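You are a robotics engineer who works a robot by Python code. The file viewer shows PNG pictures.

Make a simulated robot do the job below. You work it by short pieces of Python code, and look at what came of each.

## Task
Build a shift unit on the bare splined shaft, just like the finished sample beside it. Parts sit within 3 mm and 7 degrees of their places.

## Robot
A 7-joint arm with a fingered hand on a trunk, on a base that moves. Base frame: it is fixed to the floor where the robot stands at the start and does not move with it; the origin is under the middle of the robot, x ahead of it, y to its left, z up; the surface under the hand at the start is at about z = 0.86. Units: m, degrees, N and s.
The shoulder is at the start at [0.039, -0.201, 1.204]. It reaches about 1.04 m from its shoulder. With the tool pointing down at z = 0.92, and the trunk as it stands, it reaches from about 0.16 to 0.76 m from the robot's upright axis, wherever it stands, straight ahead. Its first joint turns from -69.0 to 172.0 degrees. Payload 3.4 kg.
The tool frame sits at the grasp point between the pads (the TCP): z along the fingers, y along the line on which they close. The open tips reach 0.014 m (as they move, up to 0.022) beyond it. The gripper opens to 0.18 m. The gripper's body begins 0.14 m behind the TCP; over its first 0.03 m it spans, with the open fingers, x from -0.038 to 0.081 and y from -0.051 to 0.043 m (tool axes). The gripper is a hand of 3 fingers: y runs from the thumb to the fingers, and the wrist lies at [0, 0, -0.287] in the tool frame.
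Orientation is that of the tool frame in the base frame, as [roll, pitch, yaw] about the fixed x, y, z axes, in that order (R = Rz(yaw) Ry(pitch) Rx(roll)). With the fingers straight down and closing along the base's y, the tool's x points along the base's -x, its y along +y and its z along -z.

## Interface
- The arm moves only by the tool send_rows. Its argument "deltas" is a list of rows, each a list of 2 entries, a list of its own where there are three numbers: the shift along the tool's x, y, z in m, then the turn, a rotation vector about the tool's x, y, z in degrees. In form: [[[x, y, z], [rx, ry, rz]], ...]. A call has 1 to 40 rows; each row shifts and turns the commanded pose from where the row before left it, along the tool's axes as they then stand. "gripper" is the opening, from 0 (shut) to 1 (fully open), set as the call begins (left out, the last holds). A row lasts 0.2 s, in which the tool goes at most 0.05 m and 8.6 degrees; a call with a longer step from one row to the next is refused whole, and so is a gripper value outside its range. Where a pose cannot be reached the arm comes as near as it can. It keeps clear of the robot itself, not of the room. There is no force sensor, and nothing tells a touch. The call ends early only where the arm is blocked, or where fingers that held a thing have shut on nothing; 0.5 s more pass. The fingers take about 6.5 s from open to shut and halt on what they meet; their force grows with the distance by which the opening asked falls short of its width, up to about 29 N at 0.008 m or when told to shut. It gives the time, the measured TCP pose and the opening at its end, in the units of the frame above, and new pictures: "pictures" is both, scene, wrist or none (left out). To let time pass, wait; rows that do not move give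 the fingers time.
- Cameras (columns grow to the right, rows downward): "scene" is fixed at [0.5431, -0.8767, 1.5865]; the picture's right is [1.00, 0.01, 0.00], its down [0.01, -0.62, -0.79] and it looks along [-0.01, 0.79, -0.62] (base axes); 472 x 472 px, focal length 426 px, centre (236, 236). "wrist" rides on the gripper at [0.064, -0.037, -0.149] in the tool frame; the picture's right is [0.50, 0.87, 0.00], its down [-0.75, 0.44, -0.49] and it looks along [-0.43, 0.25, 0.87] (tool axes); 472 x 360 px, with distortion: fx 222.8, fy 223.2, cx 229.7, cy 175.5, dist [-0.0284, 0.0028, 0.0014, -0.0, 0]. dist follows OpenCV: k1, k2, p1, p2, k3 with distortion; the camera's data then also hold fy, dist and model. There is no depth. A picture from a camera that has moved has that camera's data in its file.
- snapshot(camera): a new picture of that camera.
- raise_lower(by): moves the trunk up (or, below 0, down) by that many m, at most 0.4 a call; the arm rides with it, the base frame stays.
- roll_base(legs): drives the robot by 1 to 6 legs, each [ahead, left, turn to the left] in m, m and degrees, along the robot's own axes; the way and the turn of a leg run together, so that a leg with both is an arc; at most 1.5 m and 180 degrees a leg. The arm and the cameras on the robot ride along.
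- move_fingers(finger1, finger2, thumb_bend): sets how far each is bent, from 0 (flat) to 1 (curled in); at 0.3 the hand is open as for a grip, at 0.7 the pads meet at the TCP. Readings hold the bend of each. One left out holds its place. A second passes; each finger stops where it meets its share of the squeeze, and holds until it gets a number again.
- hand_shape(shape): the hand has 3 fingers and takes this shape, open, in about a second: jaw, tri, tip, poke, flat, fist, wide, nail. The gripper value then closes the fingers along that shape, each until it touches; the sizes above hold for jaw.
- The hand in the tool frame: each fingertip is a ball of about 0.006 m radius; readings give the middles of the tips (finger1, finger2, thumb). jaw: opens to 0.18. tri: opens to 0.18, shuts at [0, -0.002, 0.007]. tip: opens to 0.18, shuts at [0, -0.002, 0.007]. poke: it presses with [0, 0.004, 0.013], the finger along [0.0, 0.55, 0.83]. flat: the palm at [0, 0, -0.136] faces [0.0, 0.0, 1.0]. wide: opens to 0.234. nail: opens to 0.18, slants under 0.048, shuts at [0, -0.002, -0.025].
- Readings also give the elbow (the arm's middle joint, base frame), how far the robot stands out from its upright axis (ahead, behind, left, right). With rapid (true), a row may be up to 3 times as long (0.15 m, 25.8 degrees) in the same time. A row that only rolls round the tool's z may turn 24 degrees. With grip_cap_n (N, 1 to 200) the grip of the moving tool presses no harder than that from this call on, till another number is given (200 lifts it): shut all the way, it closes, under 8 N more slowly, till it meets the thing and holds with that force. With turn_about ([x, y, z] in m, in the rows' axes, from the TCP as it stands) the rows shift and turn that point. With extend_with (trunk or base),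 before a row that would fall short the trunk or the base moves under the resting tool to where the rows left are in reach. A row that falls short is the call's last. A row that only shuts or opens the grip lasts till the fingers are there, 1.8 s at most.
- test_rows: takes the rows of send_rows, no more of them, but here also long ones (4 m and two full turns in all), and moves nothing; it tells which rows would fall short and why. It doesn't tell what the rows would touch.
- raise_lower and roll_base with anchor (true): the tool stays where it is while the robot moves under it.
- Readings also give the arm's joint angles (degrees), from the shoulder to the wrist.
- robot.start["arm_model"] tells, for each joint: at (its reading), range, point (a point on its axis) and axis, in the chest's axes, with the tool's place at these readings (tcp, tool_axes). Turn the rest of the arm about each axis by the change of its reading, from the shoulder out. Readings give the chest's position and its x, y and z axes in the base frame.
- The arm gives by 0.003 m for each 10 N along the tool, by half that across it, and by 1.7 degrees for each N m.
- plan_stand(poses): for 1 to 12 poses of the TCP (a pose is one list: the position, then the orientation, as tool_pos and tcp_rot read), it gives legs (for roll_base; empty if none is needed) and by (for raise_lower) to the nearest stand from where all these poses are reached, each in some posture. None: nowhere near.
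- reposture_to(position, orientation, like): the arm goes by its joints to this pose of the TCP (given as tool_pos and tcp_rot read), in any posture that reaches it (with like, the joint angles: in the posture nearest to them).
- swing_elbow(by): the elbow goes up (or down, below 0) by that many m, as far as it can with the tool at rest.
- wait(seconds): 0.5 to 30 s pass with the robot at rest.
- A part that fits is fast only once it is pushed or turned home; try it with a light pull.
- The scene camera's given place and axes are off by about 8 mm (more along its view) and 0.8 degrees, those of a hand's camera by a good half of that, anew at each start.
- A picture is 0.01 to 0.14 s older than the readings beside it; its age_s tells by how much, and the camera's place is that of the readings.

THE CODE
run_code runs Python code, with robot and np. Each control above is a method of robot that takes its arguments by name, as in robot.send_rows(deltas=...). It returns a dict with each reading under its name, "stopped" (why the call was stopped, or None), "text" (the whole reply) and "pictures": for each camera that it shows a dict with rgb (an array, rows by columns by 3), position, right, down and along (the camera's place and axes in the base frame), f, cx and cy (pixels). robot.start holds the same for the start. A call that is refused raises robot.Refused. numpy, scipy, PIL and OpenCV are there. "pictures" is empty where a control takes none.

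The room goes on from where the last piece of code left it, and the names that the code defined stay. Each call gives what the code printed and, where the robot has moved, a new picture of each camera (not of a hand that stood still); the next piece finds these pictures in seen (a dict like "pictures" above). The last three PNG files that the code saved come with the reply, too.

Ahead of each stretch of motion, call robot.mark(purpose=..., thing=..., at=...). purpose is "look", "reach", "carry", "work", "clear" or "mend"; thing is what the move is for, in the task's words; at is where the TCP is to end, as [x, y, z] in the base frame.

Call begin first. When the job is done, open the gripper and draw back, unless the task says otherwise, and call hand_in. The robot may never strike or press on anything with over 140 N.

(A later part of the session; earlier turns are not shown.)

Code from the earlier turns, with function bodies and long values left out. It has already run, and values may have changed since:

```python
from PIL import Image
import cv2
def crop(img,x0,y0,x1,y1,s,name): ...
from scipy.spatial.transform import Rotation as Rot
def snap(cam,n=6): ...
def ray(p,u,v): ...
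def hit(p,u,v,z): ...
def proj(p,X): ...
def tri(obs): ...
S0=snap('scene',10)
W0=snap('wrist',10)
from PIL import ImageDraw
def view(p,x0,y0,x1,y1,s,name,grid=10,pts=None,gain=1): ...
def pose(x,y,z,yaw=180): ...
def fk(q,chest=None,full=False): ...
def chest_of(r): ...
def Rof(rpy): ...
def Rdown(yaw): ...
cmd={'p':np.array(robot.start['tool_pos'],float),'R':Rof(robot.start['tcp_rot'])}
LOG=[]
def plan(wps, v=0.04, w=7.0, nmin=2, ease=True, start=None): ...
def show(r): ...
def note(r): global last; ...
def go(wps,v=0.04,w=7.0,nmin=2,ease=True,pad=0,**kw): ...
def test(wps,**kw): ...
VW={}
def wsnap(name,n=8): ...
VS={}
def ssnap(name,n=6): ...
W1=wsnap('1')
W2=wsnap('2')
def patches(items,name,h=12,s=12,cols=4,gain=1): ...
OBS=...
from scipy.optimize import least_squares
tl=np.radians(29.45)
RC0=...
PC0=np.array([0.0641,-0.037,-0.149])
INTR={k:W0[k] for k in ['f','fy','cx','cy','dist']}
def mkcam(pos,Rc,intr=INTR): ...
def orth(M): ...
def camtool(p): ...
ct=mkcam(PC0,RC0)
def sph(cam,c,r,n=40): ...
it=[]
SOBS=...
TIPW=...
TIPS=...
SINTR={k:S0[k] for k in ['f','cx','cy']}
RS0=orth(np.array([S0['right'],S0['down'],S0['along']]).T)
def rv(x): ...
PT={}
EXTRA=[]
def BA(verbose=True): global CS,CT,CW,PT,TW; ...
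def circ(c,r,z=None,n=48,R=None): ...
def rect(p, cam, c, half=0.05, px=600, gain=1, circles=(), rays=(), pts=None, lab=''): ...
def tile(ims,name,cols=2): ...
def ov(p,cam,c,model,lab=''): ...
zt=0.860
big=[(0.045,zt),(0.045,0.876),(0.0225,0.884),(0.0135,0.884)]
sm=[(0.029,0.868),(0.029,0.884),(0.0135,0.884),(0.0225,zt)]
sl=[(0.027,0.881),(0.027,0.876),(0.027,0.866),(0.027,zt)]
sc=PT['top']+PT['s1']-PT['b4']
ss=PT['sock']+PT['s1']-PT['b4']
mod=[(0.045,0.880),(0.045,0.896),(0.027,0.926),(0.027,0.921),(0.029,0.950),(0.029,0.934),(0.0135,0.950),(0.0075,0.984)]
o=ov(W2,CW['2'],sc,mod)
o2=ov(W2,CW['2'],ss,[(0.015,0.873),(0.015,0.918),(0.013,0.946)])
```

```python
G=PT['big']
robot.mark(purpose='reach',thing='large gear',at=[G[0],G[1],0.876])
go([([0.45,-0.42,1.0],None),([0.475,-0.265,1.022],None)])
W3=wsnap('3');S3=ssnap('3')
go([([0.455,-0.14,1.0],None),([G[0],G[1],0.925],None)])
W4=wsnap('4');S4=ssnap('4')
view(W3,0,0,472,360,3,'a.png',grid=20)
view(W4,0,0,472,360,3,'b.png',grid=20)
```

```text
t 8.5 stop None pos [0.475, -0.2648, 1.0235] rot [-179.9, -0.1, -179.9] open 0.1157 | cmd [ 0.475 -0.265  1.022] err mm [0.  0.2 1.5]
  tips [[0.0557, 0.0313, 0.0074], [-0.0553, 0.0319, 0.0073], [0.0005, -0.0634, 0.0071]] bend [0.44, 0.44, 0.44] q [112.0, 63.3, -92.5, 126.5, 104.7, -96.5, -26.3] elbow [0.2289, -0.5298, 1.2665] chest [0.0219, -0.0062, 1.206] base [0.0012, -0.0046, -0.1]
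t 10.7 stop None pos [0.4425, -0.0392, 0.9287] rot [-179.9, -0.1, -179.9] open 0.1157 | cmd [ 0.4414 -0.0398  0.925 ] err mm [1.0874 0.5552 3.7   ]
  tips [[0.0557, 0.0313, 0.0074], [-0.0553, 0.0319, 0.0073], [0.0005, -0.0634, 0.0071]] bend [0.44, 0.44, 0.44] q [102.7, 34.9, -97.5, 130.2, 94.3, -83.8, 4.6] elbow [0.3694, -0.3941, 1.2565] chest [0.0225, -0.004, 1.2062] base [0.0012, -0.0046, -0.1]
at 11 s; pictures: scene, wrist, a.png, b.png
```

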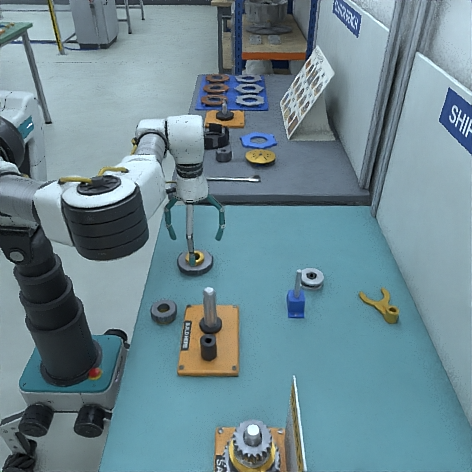

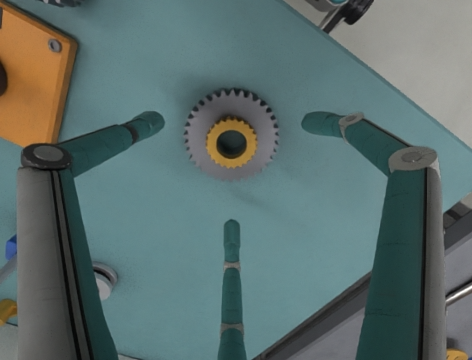

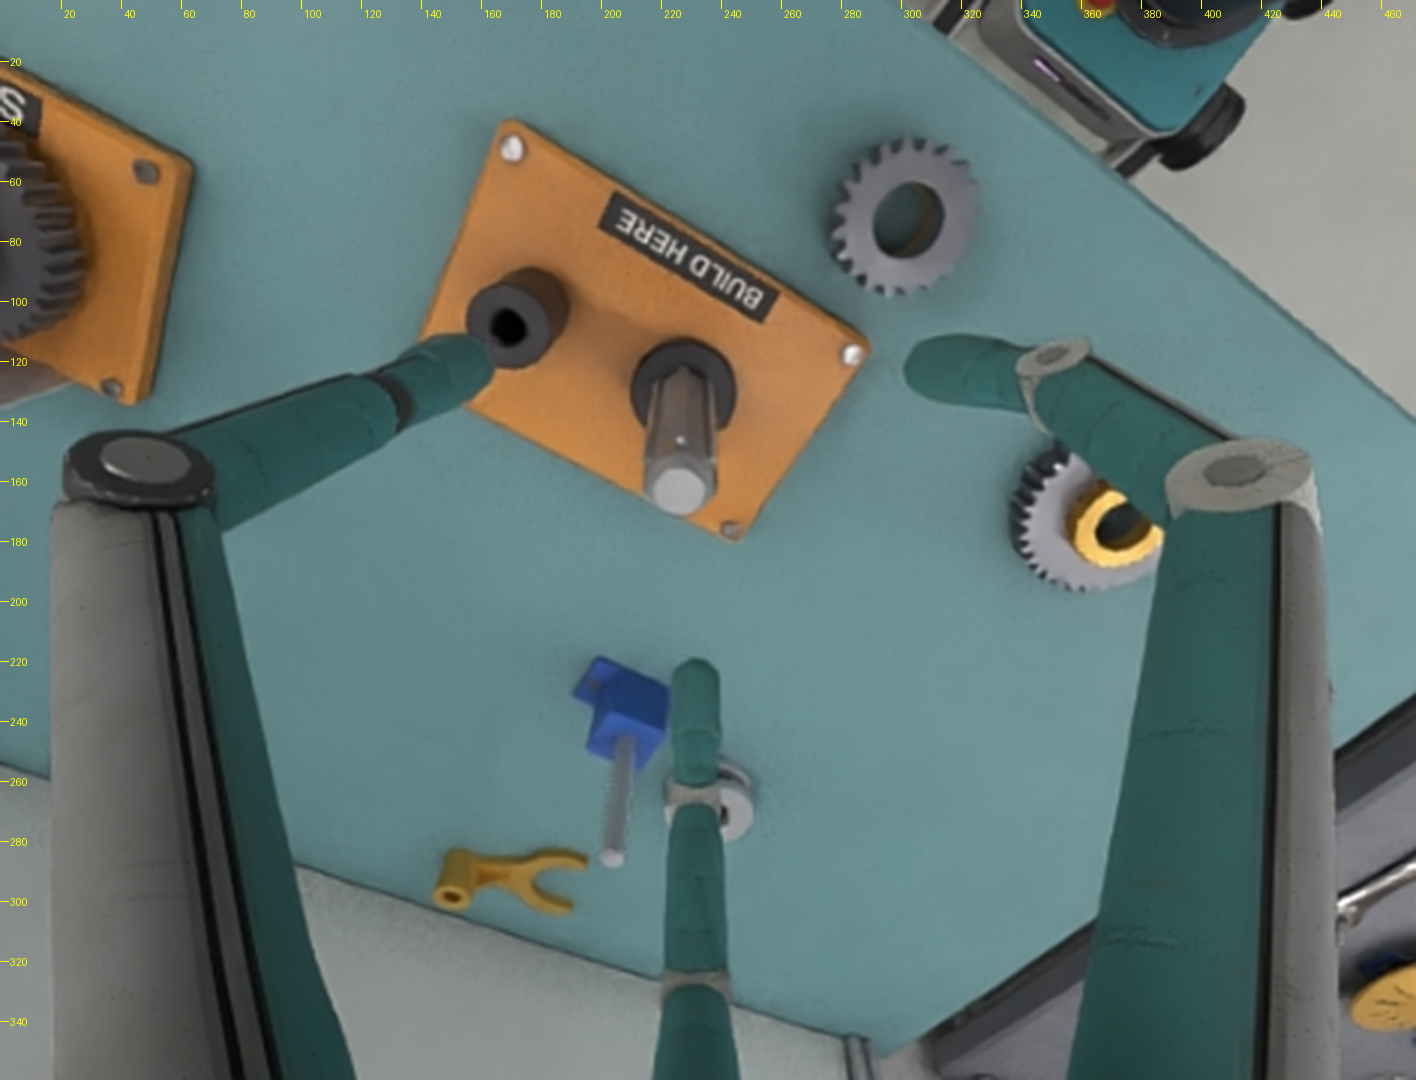

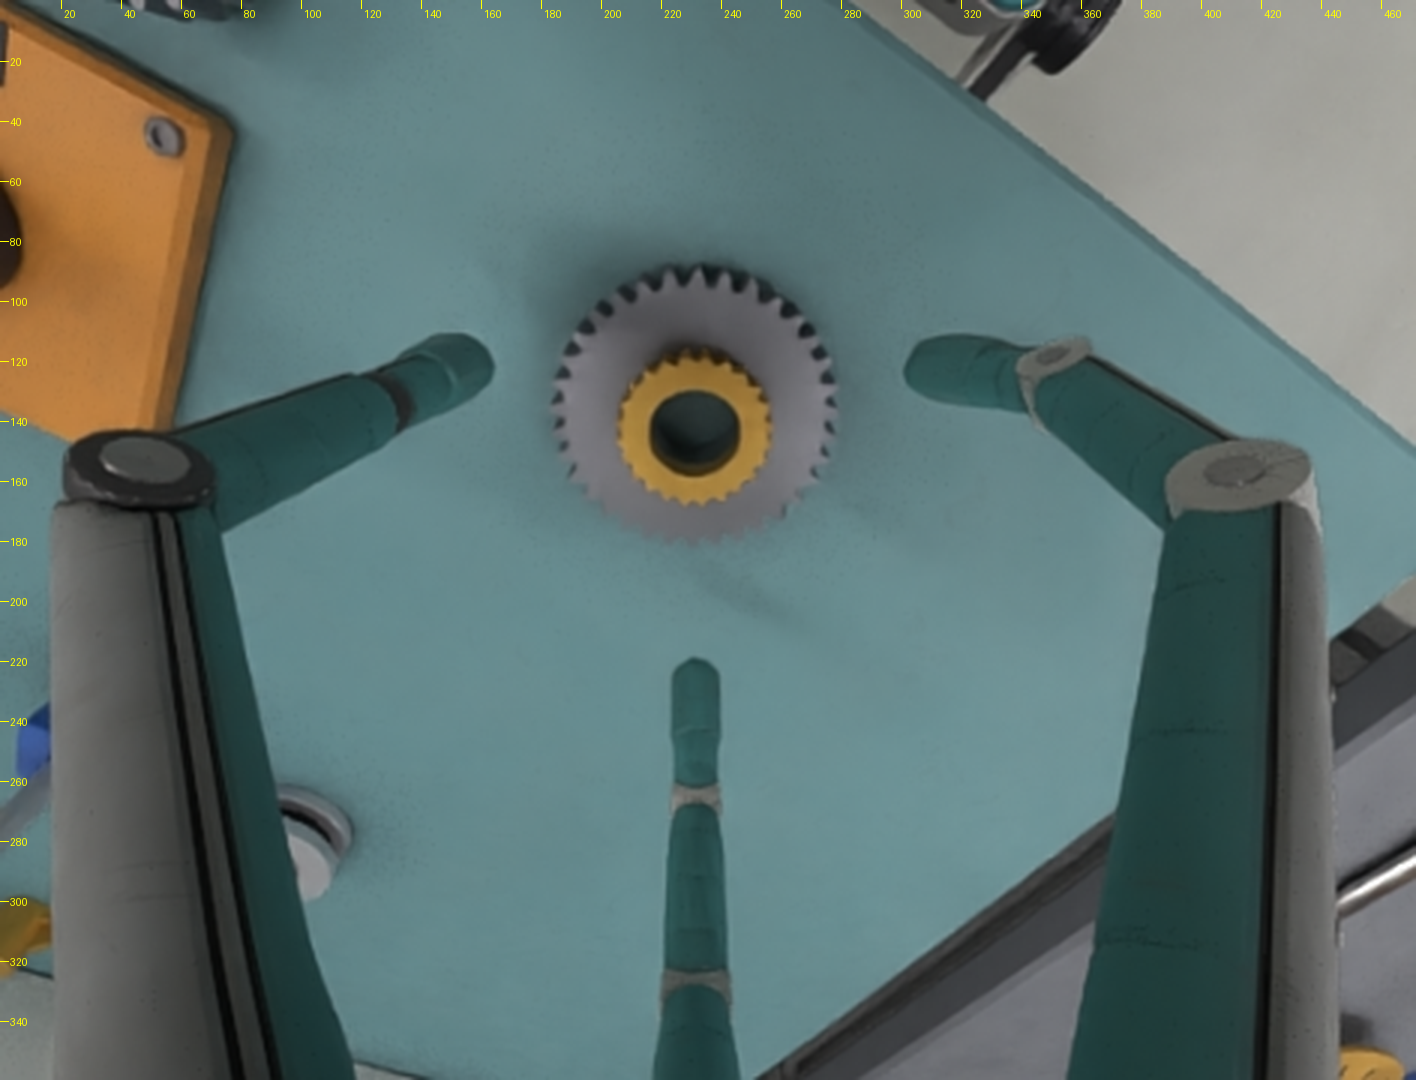

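```python
OBS['3']={'b1':(170.3,48.6),'b3':(243,176),'b4':(283.7,117.6),'s1':(48.3,56.6),'s2':(36.7,128.6),'rail':(203.7,285.5),'sock':(169,108.3),'top':(225.8,163.1),'small':(302.5,72.9),'boss':(149.8,298.3)}
OBS['4']={'b4':(54.2,45),'big':(231.2,143.9)}
patches([(VW[k],*uv,k+n) for k in ['3','4'] for n,uv in OBS[k].items()],'a.png',h=16,s=9)
view(W3,200,105,255,180,14,'b.png',gain=1.3,grid=5)
```

```text
at 11 s; pictures: a.png, b.png
```

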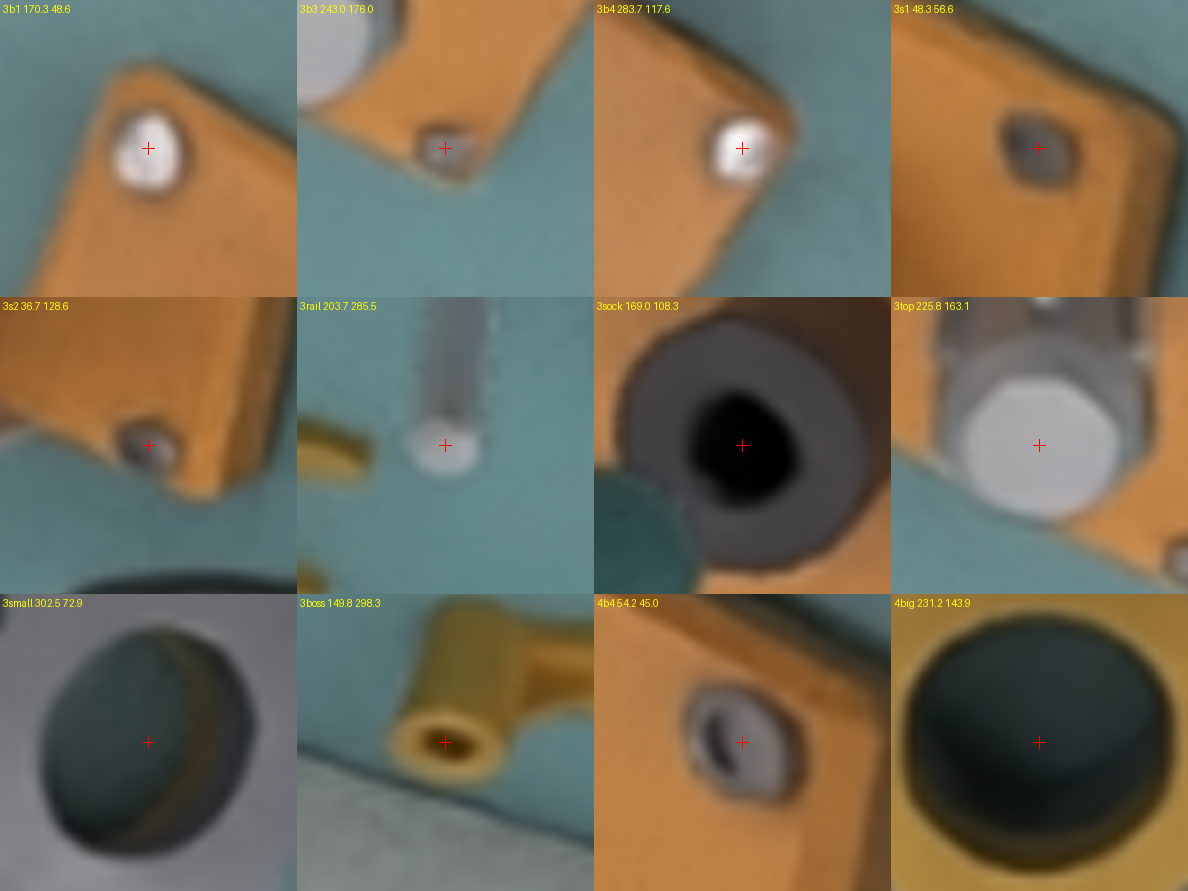

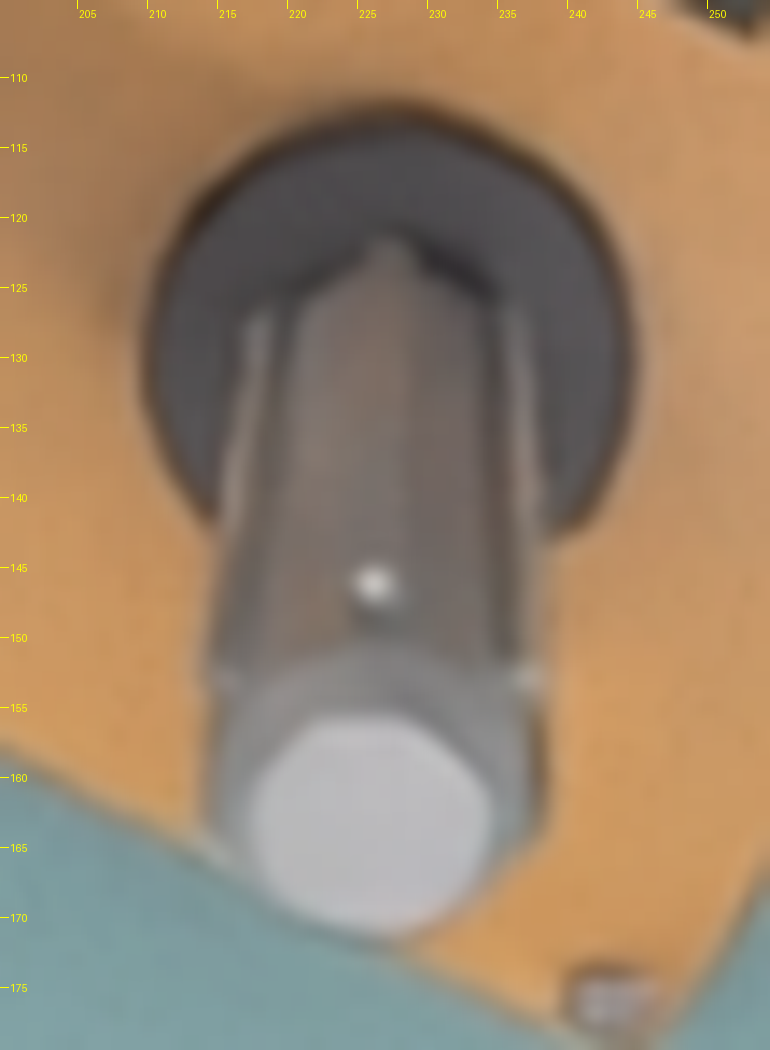

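```python
OBS['3'].update(b1=(170.3,49.1),b3=(243.2,176.3),b4=(283.7,117.8),s1=(48.2,56.9),s2=(36.5,128.8),rail=(203.6,285.8),sock=(169.0,108.7),top=(226.0,163.3),small=(302.5,73.0),boss=(150.0,298.6))
OBS['4'].update(b4=(54.2,45.2),big=(231.2,144.3))
BA(False)
SH=PT['top'].copy()
def ribs(c,ph,z,r=0.0108,rr=0.002): return np.vstack([circ([c[0]+r*np.cos(np.radians(ph+60*i)),c[1]+r*np.sin(np.radians(ph+60*i)),z],rr,n=10) for i in range(6)])
sc=PT['top']+PT['s1']-PT['b4']
tile([rect(W3,CW['3'],[SH[0],SH[1],0.884],0.025,450,1.3,circles=[0.0205,0.0105],pts=ribs(SH,30,0.884)),rect(W3,CW['3'],[SH[0],SH[1],0.971],0.025,450,1.3,circles=[0.0105],pts=ribs(SH,30,0.884)),
rect(W1,CW['1'],[SH[0],SH[1],0.884],0.025,450,1.3,circles=[0.0205,0.0105],pts=ribs(SH,30,0.884)),rect(W2,CW['2'],[sc[0],sc[1],0.971],0.025,450,1.3,circles=[0.0105],pts=ribs(sc,30,0.884)),
rect(W4,CW['4'],PT['big'],0.05,450,circles=[0.0135,0.024]),rect(W4,CW['4'],[*PT['big'][:2],0.875],0.05,450,circles=[0.045])],'a.png',3)
```

```text
cost 29.49364483320172 n 117 he mm [ 0.869  -0.3117 -0.6133] +- [0.5064 0.4959 0.6465] deg [ 0.6627  0.1377 -0.113 ] scene [ 5.3281  4.4149 -0.3364] [ 0.5908 -0.5224 -0.1004]
b1 [ 0.4436 -0.367   0.8757] [0.5721 0.5741 0.8104]
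b2 [ 0.5463 -0.3664  0.8757] [0.6927 0.67   0.8156]
b3 [ 0.5453 -0.203   0.8757] [0.7046 0.6924 0.8188]
b4 [ 0.4421 -0.2038  0.8757] [0.5552 0.5939 0.8   ]
big [ 0.4412 -0.0394  0.8842] [0.7289 0.6614 1.4274]
boss [ 0.8932 -0.2203  0.8894] [1.6485 1.1205 1.5212]
rail [ 0.6822 -0.189   0.9724] [0.8026 0.7136 0.945 ]
s1 [ 0.5243 -0.4934  0.8757] [0.6586 0.6336 0.8187]
s2 [ 0.6274 -0.4931  0.8757] [0.8024 0.6887 0.8215]
slv [ 0.7309 -0.1042  0.8811] [1.163  1.0462 1.4852]
small [ 0.3869 -0.2194  0.885 ] [0.5758 0.6769 1.0699]
sock [ 0.4943 -0.335   0.9191] [0.5423 0.5485 0.8469]
top [ 0.4931 -0.2602  0.9837] [0.5768 0.5935 1.1915]
0 true-cmd [-0.2555  0.3574 -0.6399] [0.0119 0.0101 0.1215]
1 true-cmd [-1.02    0.5505  0.8072] [-0.0795  0.0185  0.1113]
2 true-cmd [ 0.834 -0.468  1.56 ] [0.0235 0.1066 0.1144]
3 true-cmd [1.0865 0.5913 1.0853] [-0.0629  0.0362  0.1045]
4 true-cmd [0.2157 0.6727 3.1059] [-0.0545  0.0465  0.0378]
at 11 s; pictures: a.png
```

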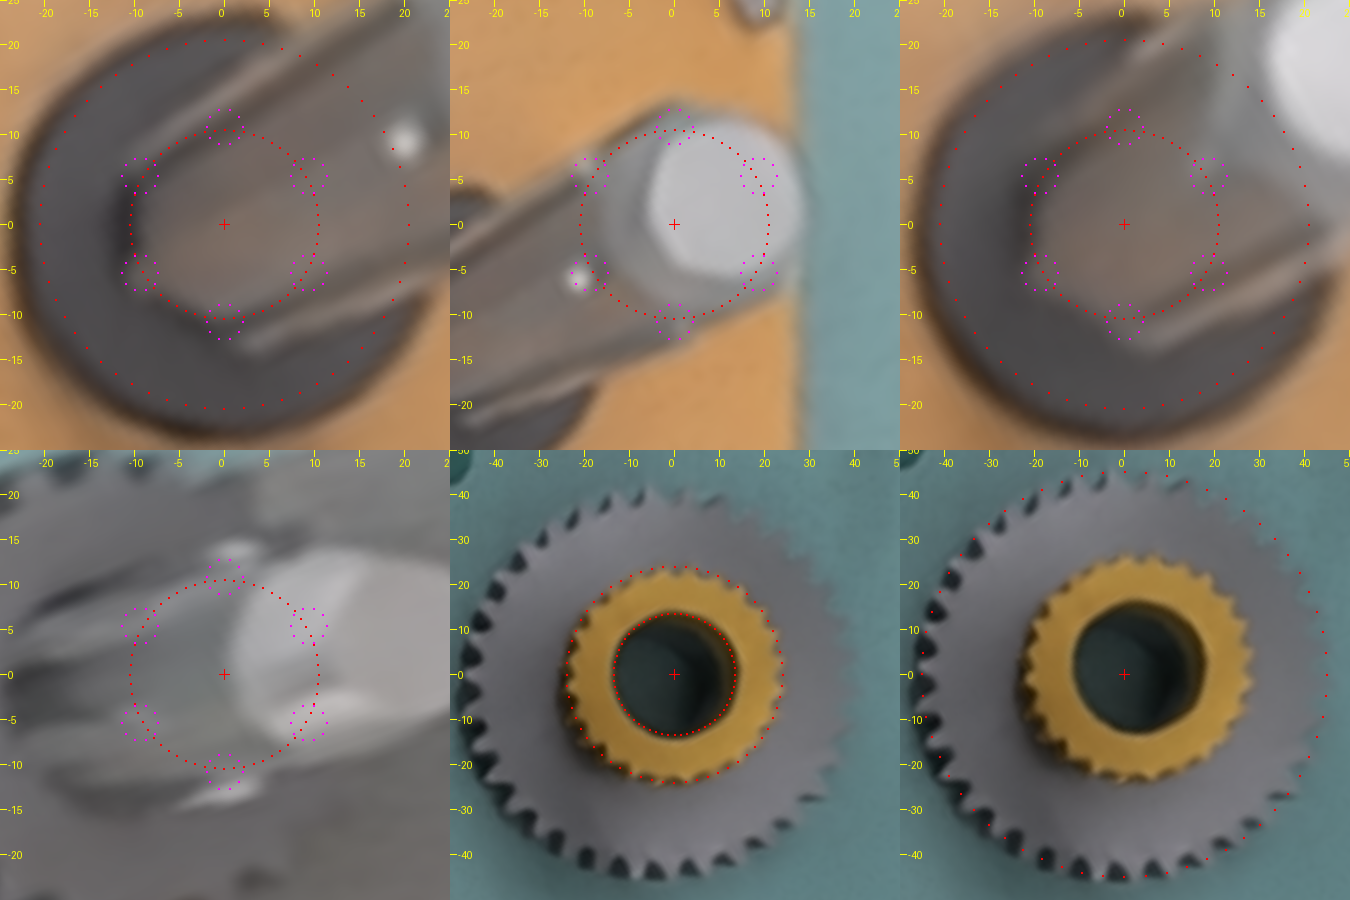

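```python
cmd['p']=TW['4'][0].copy(); cmd['R']=rv(np.radians([-0.05,0.04,0.09]))@Rdown(180)
G=PT['big']
go([([G[0],G[1],0.876],Rdown(180))],v=0.02,gripper=0.58)
Z=[[0,0,0],[0,0,0]]
def grip(g,n=1,**kw):
    r=robot.send_rows(deltas=[Z]*n,gripper=g,**kw);note(r);return r
r=grip(0.0)
W5=wsnap('5');S5=ssnap('5')
print(camtool(W5)[0])
view(W5,130,80,330,260,5,'a.png');view(S5,155,205,235,290,10,'b.png')
```

```text
t 12.2 stop None pos [0.4404, -0.0366, 0.8852] rot [178.2, -1.9, -179.8] open 0.1037 | cmd [ 0.4412 -0.0394  0.876 ] err mm [-0.7562  2.8239  9.2   ]
  tips [[0.055, 0.0311, 0.005], [-0.0501, 0.0295, 0.0069], [0.0002, -0.058, 0.0069]] bend [0.45, 0.47, 0.47] q [97.7, 35.3, -99.7, 128.7, 89.9, -80.6, 2.8] elbow [0.3703, -0.3981, 1.2231] chest [0.0194, -0.0049, 1.2064] base [0.0012, -0.0046, -0.1]
t 16.9 stop stopped in row 1: the held thing left the tool; the commanded pose is now the measured one pos [0.4402, -0.0395, 0.876] rot [179.8, 0.0, -179.9] open 0.0 | cmd [ 0.4412 -0.0394  0.876 ] err mm [-0.9562 -0.0761  0.    ]
  tips [[-0.0023, -0.0014, -0.004], [0.0219, -0.0171, -0.0068], [0.0007, 0.029, -0.0092]] bend [0.74, 0.8, 0.8] q [97.4, 34.6, -101.3, 130.0, 86.5, -81.1, 5.3] elbow [0.3683, -0.3946, 1.2207] chest [0.0208, -0.0046, 1.2062] base [0.0013, -0.0044, -0.1]
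[ 0.4413 -0.0401  0.8744]
at 17 s; pictures: scene, wrist, a.png, b.png
```

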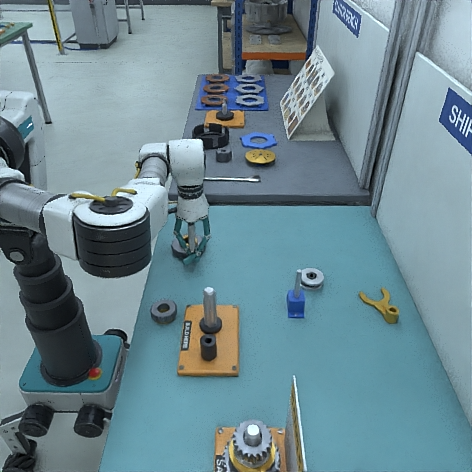

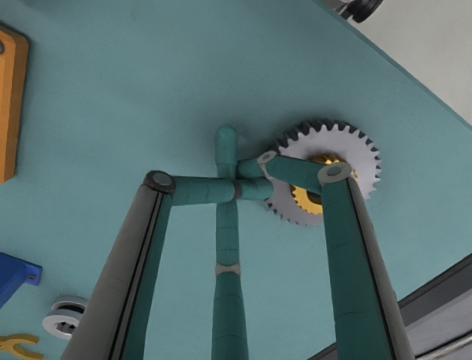

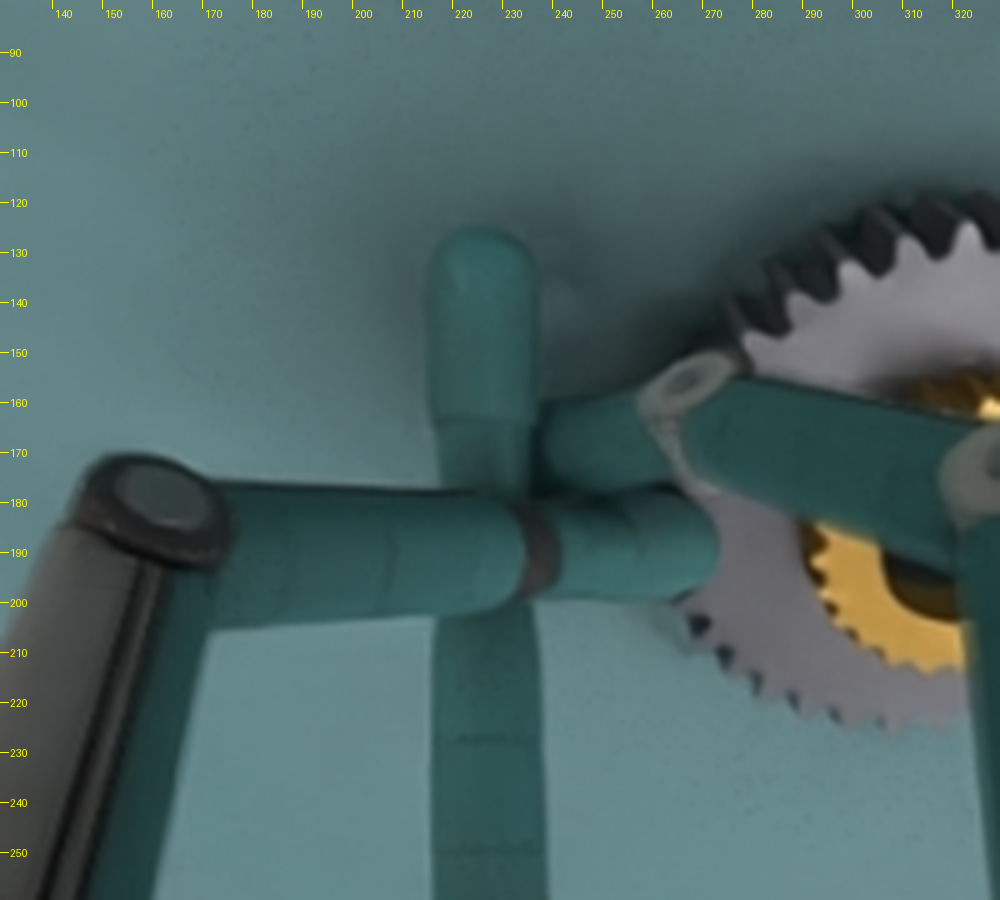

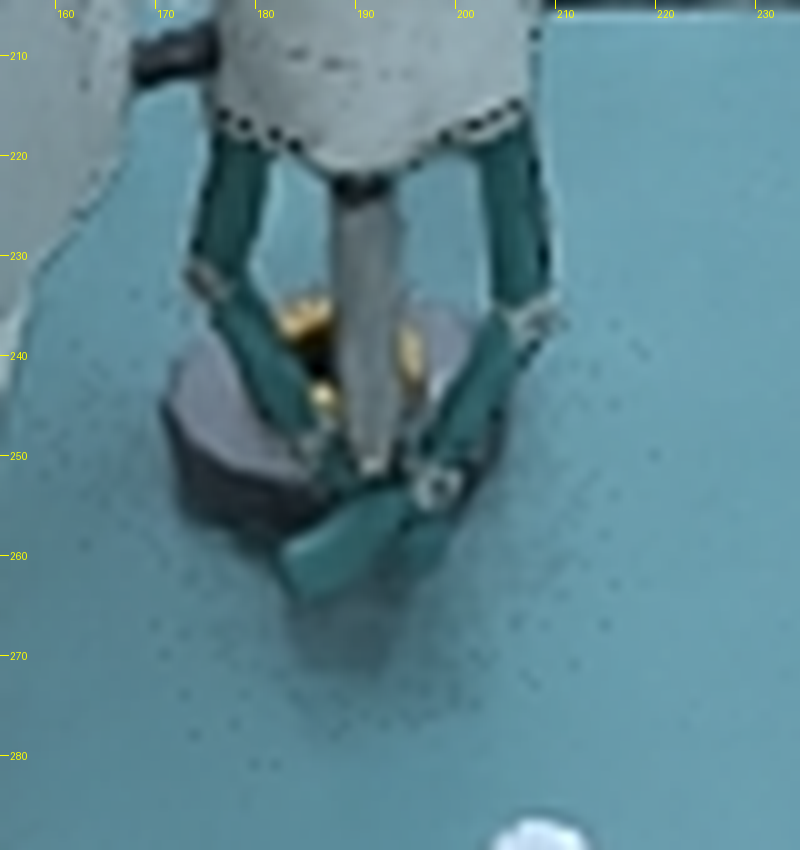

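```python
def cam_of(t,R):
    Rc=np.array([CT['right'],CT['down'],CT['along']]).T
    return mkcam(t+R@CT['position'],R@Rc)
def est(p):
    t1,R1=camtool(p);t2=np.array(p['r']['tool_pos']);R2=Rof(p['r']['tcp_rot'])
    return 0.65*t1+0.35*t2,orth(0.65*R1+0.35*R2)
C5=cam_of(*est(W5))
print(hit(C5,321,185,0.8842),hit(CS,187.3,239.5,0.8842))
g=hit(C5,321,185,0.8842)
tile([rect(W5,C5,g,0.06,600,circles=[0.014,0.024]),rect(W5,C5,[g[0],g[1],0.876],0.06,600,circles=[0.045]),rect(S5,CS,g,0.06,600,circles=[0.014,0.024]),rect(S5,CS,[g[0],g[1],0.876],0.06,600,circles=[0.045])],'a.png')
r=LOG[-2][2];print(r['text'])
print([np.array(r['tool_pos'])+Rof(r['tcp_rot'])@np.array(t) for t in r['fingertips']])
r=LOG[-1][2];print(r['text'])
print([np.array(r['tool_pos'])+Rof(r['tcp_rot'])@np.array(t) for t in r['fingertips']])
view(W5,200,90,400,250,6,'b.png')
```

```text
[0.4165 0.0228 0.8842] [0.4163 0.0278 0.8842]
time_s: 12.2
tool_pos: [0.4404, -0.0366, 0.8852]
tcp_rot: [178.2, -1.9, -179.8]
opening: 0.1037
shape: jaw
bend: [0.45, 0.47, 0.47]
fingertips: [[0.055, 0.0311, 0.005], [-0.0501, 0.0295, 0.0069], [0.0002, -0.058, 0.0069]]
joint angles: [97.7, 35.3, -99.7, 128.7, 89.9, -80.6, 2.8]
elbow: [0.3703, -0.3981, 1.2231]
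joints allow a turn about the tool's z of: [160.0, -170.0]
trunk travel left (down, up): [-0.312, 0.231]
robot x, y, heading: [0.0012, -0.0046, -0.1]
stands out: [0.521, 0.256, 0.238, 0.473]
chest position: [0.0194, -0.0049, 1.2064]
chest axes: [[0.9981, 0.0002, -0.0622], [0.0, 1.0, 0.0034], [0.0622, -0.0034, 0.9981]]
[array([ 0.3852, -0.0056,  0.883 ]), array([ 0.4902, -0.0067,  0.8776]), array([ 0.4401, -0.0944,  0.8765])]
time_s: 16.9
tool_pos: [0.4402, -0.0395, 0.876]
tcp_rot: [179.8, 0.0, -179.9]
opening: 0.0
shape: jaw
bend: [0.74, 0.8, 0.8]
fingertips: [[-0.0023, -0.0014, -0.004], [0.0219, -0.0171, -0.0068], [0.0007, 0.029, -0.0092]]
joint angles: [97.4, 34.6, -101.3, 130.0, 86.5, -81.1, 5.3]
elbow: [0.3683, -0.3946, 1.2207]
joints allow a turn about the tool's z of: [170.0, -170.0]
trunk travel left (down, up): [-0.313, 0.23]
robot x, y, heading: [0.0013, -0.0044, -0.1]
stands out: [0.488, 0.256, 0.238, 0.47]
chest position: [0.0208, -0.0046, 1.2062]
chest axes: [[0.9979, 0.0003, -0.0642], [-0.0001, 1.0, 0.0033], [0.0642, -0.0033, 0.9979]]
stopped in row 1: the held thing left the tool; the commanded pose is now the measured one
[array([ 0.4425, -0.0409,  0.88  ]), array([ 0.4183, -0.0567,  0.8827]), array([ 0.4394, -0.0105,  0.8853])]
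at 17 s; pictures: a.png, b.png
```

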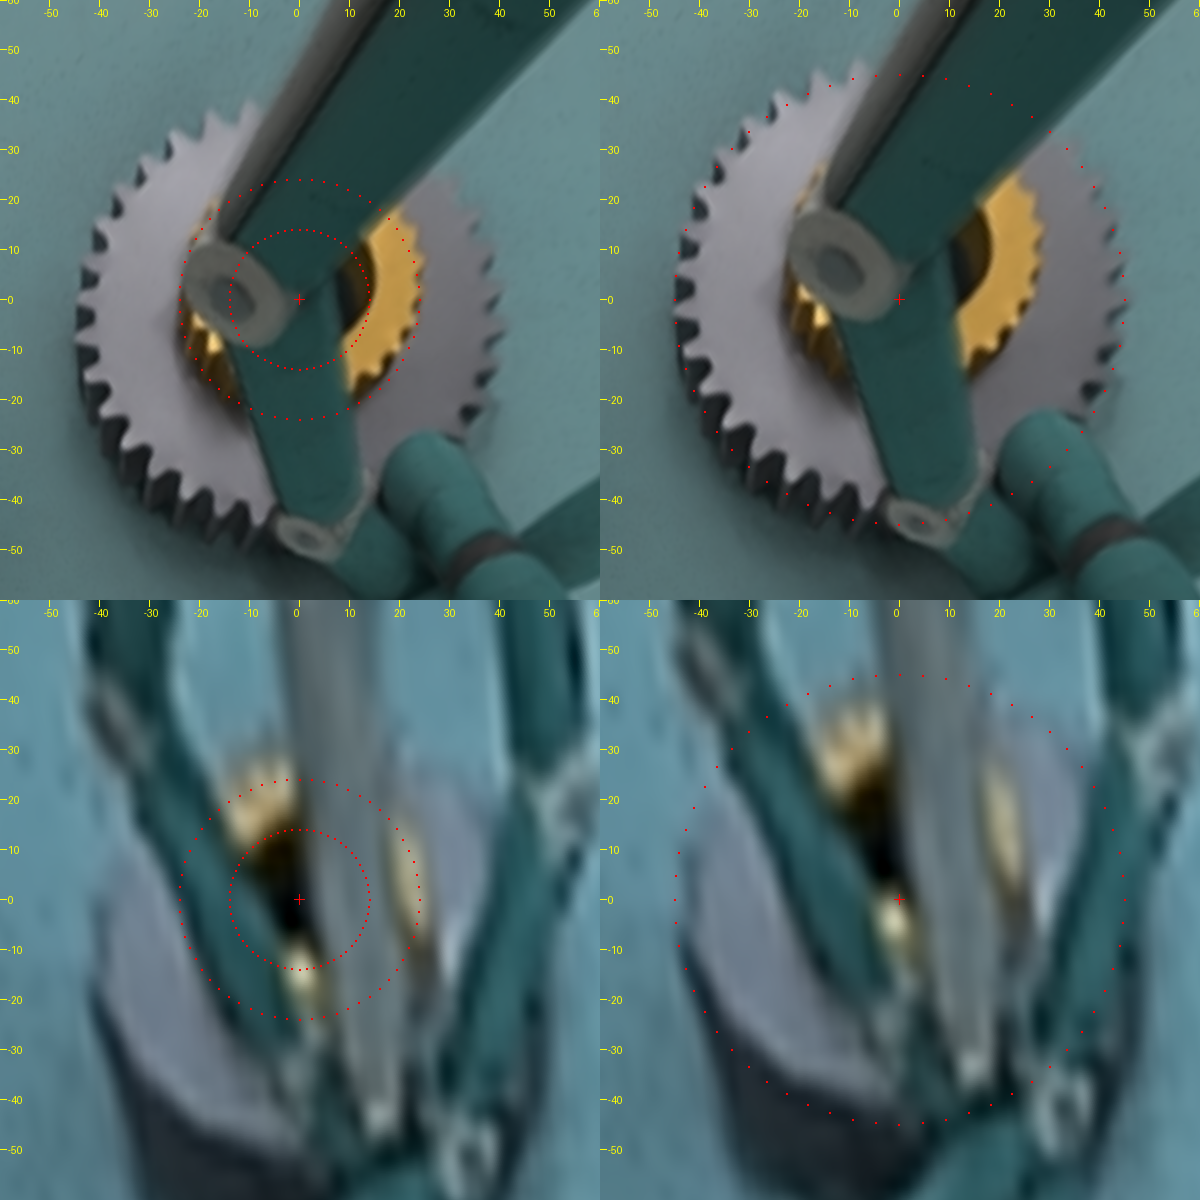

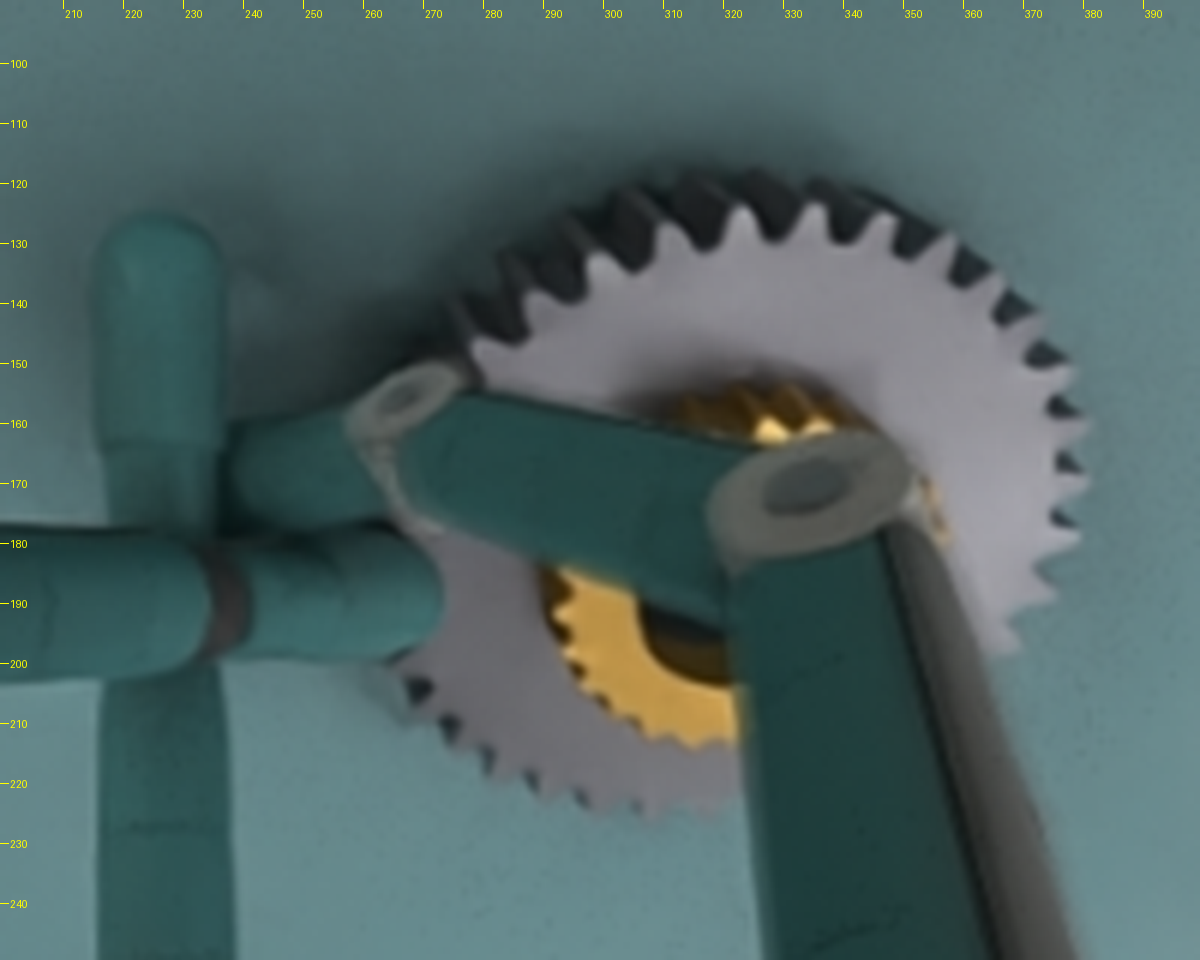

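```python
cmd['p'],cmd['R']=est(W5)
G=np.array([0.417,0.024,0.8842])
robot.mark(purpose='mend',thing='large gear',at=[G[0],G[1],0.876])
go([([0.440,-0.036,0.915],Rdown(180)),([G[0],G[1],0.92],None)],v=0.012,gripper=0.66,pad=8)
W6=wsnap('6');S6=ssnap('6')
C6=cam_of(*est(W6));print(est(W6)[0])
tile([rect(W6,C6,G,0.06,600,circles=[0.014,0.024]),rect(S6,CS,G,0.06,600,circles=[0.014,0.024])],'a.png')
```

```text
t 21.1 stop None pos [0.4191, 0.0241, 0.9216] rot [-179.9, 0.0, -180.0] open 0.1192 | cmd [0.417 0.024 0.92 ] err mm [2.1 0.1 1.6]
  tips [[0.057, 0.0329, 0.0069], [-0.0557, 0.0334, 0.0071], [0.0002, -0.0658, 0.0075]] bend [0.43, 0.44, 0.44] q [101.5, 25.5, -96.4, 129.0, 93.6, -83.4, 12.8] elbow [0.3942, -0.3377, 1.2503] chest [0.0238, -0.0039, 1.2049] base [0.0012, -0.0046, -0.1]
[0.4178 0.0247 0.9209]
at 21 s; pictures: scene, wrist, a.png
```

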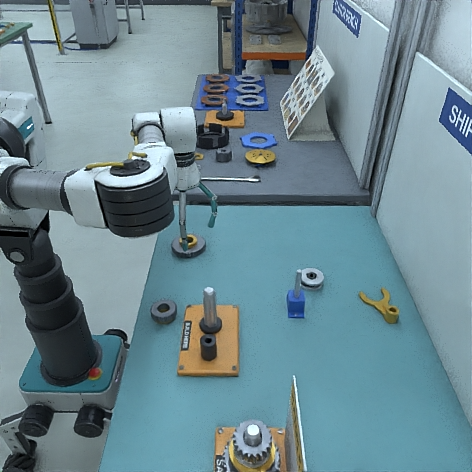

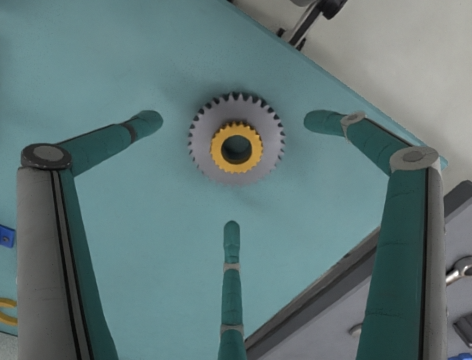

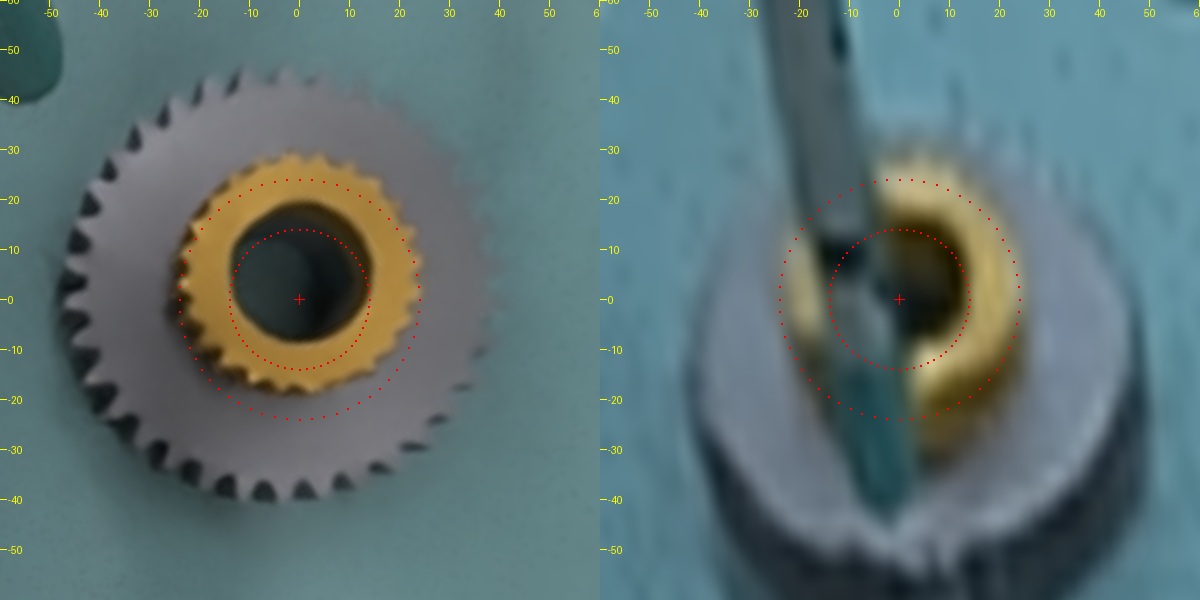

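```python
cmd['p'],cmd['R']=est(W6)
G=np.array([0.4175,0.0295,0.8842])
go([([G[0],G[1],0.902],Rdown(180)),([G[0],G[1],0.877],None)],v=0.011)
W7=wsnap('7');S7=ssnap('7')
C7=cam_of(*est(W7));print(est(W7)[0])
tile([rect(W7,C7,G,0.07,600,circles=[0.014,0.024]),rect(S7,CS,G,0.07,600,circles=[0.014,0.024])],'a.png')
view(S7,145,195,230,280,10,'b.png')
```

```text
t 22.8 stop None pos [0.4169, 0.029, 0.8767] rot [-179.9, 0.0, -180.0] open 0.1192 | cmd [0.4175 0.0295 0.877 ] err mm [-0.6 -0.5 -0.3]
  tips [[0.057, 0.0329, 0.0069], [-0.0557, 0.0334, 0.0071], [0.0002, -0.0658, 0.0075]] bend [0.43, 0.44, 0.44] q [97.3, 24.4, -100.1, 128.5, 87.3, -81.4, 13.8] elbow [0.4011, -0.33, 1.2217] chest [0.0238, -0.0038, 1.2049] base [0.0012, -0.0046, -0.1]
[0.4169 0.0282 0.877 ]
at 23 s; pictures: scene, wrist, a.png, b.png
```

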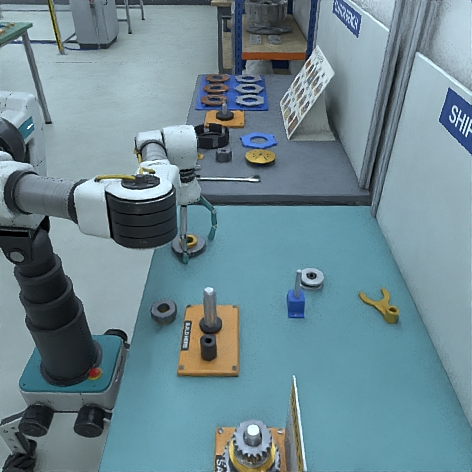

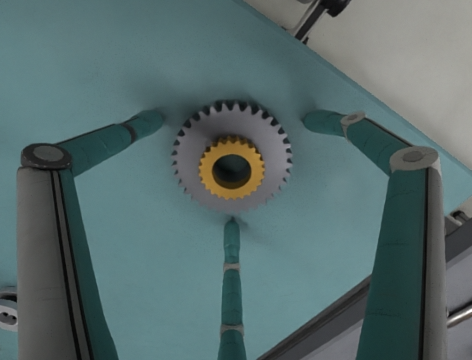

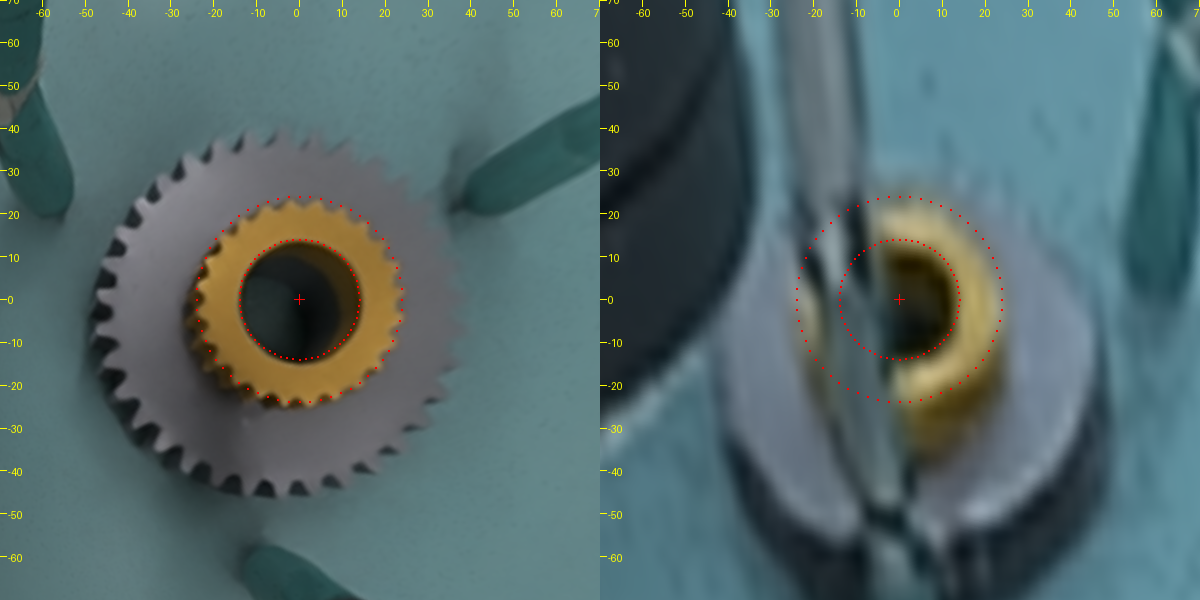

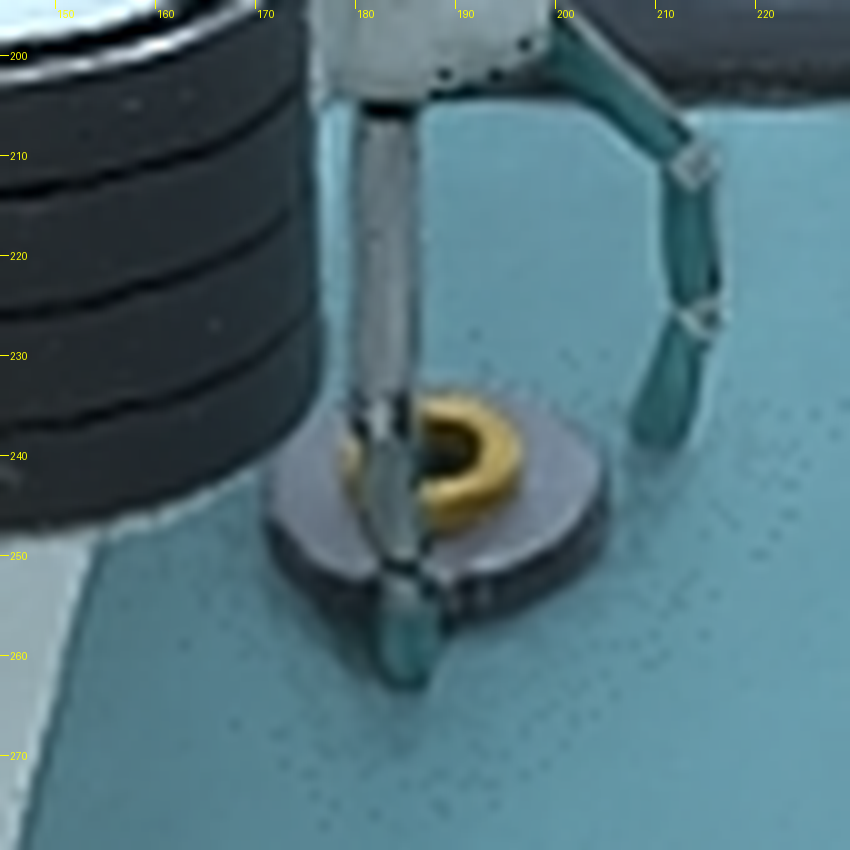

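```python
go([(cmd['p']+[0,0,-0.001],None)],nmin=1,gripper=0.42,pad=8)
W8=wsnap('8');C8=cam_of(*est(W8));print(est(W8)[0])
tile([rect(W8,C8,G,0.07,600,circles=[0.014,0.024])],'a.png')
```

```text
t 25.7 stop None pos [0.4167, 0.029, 0.8753] rot [179.8, 0.0, -180.0] open 0.0827 | cmd [0.4175 0.0295 0.876 ] err mm [-0.8 -0.5 -0.7]
  tips [[0.0417, 0.0239, 0.0067], [-0.0404, 0.0248, 0.007], [0.0001, -0.0467, 0.0061]] bend [0.52, 0.52, 0.51] q [97.1, 24.5, -100.3, 128.5, 86.9, -81.2, 13.9] elbow [0.4041, -0.3335, 1.225] chest [0.0232, -0.0041, 1.2039] base [0.0012, -0.0046, -0.1]
[0.4157 0.0292 0.8741]
at 26 s; pictures: scene, wrist, a.png
```

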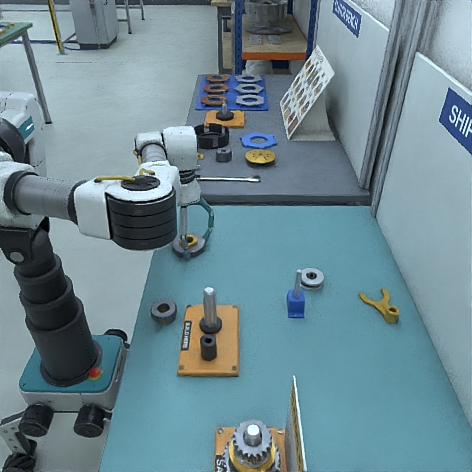

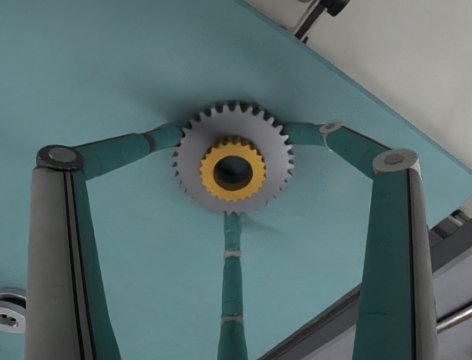

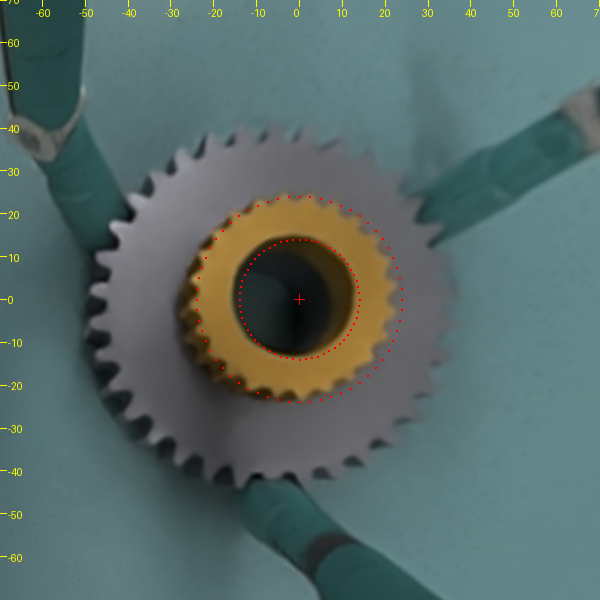

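```python
robot.mark(purpose='carry',thing='large gear',at=[SH[0],SH[1],0.899])
p=cmd['p']
go([([p[0],p[1]-0.003,0.91],None),([0.445,-0.09,1.01],Rdown(165)),([0.483,-0.215,1.028],Rdown(149)),([SH[0],SH[1],1.012],Rdown(145))],v=0.03)
W9=wsnap('9');S9=ssnap('9');C9=cam_of(*est(W9));print(est(W9)[0])
view(W9,0,0,472,360,3,'a.png',grid=20,pts=proj(C9,np.array(list(PT.values()))))
view(S9,165,230,255,340,9,'b.png')
```

```text
t 29.2 stop None pos [0.4907, -0.262, 1.0105] rot [-179.8, 0.0, 145.1] open 0.0827 | cmd [ 0.4931 -0.2602  1.012 ] err mm [-2.4382 -1.7952 -1.5   ]
  tips [[0.041, 0.0252, 0.0076], [-0.0404, 0.0248, 0.007], [0.0001, -0.0467, 0.0061]] bend [0.52, 0.52, 0.51] q [110.9, 61.7, -93.9, 124.4, 102.9, -95.1, 7.8] elbow [0.2388, -0.5236, 1.2668] chest [0.0221, -0.0062, 1.2043] base [0.0012, -0.0046, -0.1]
[ 0.4919 -0.2623  1.01  ]
at 29 s; pictures: scene, wrist, a.png, b.png
```

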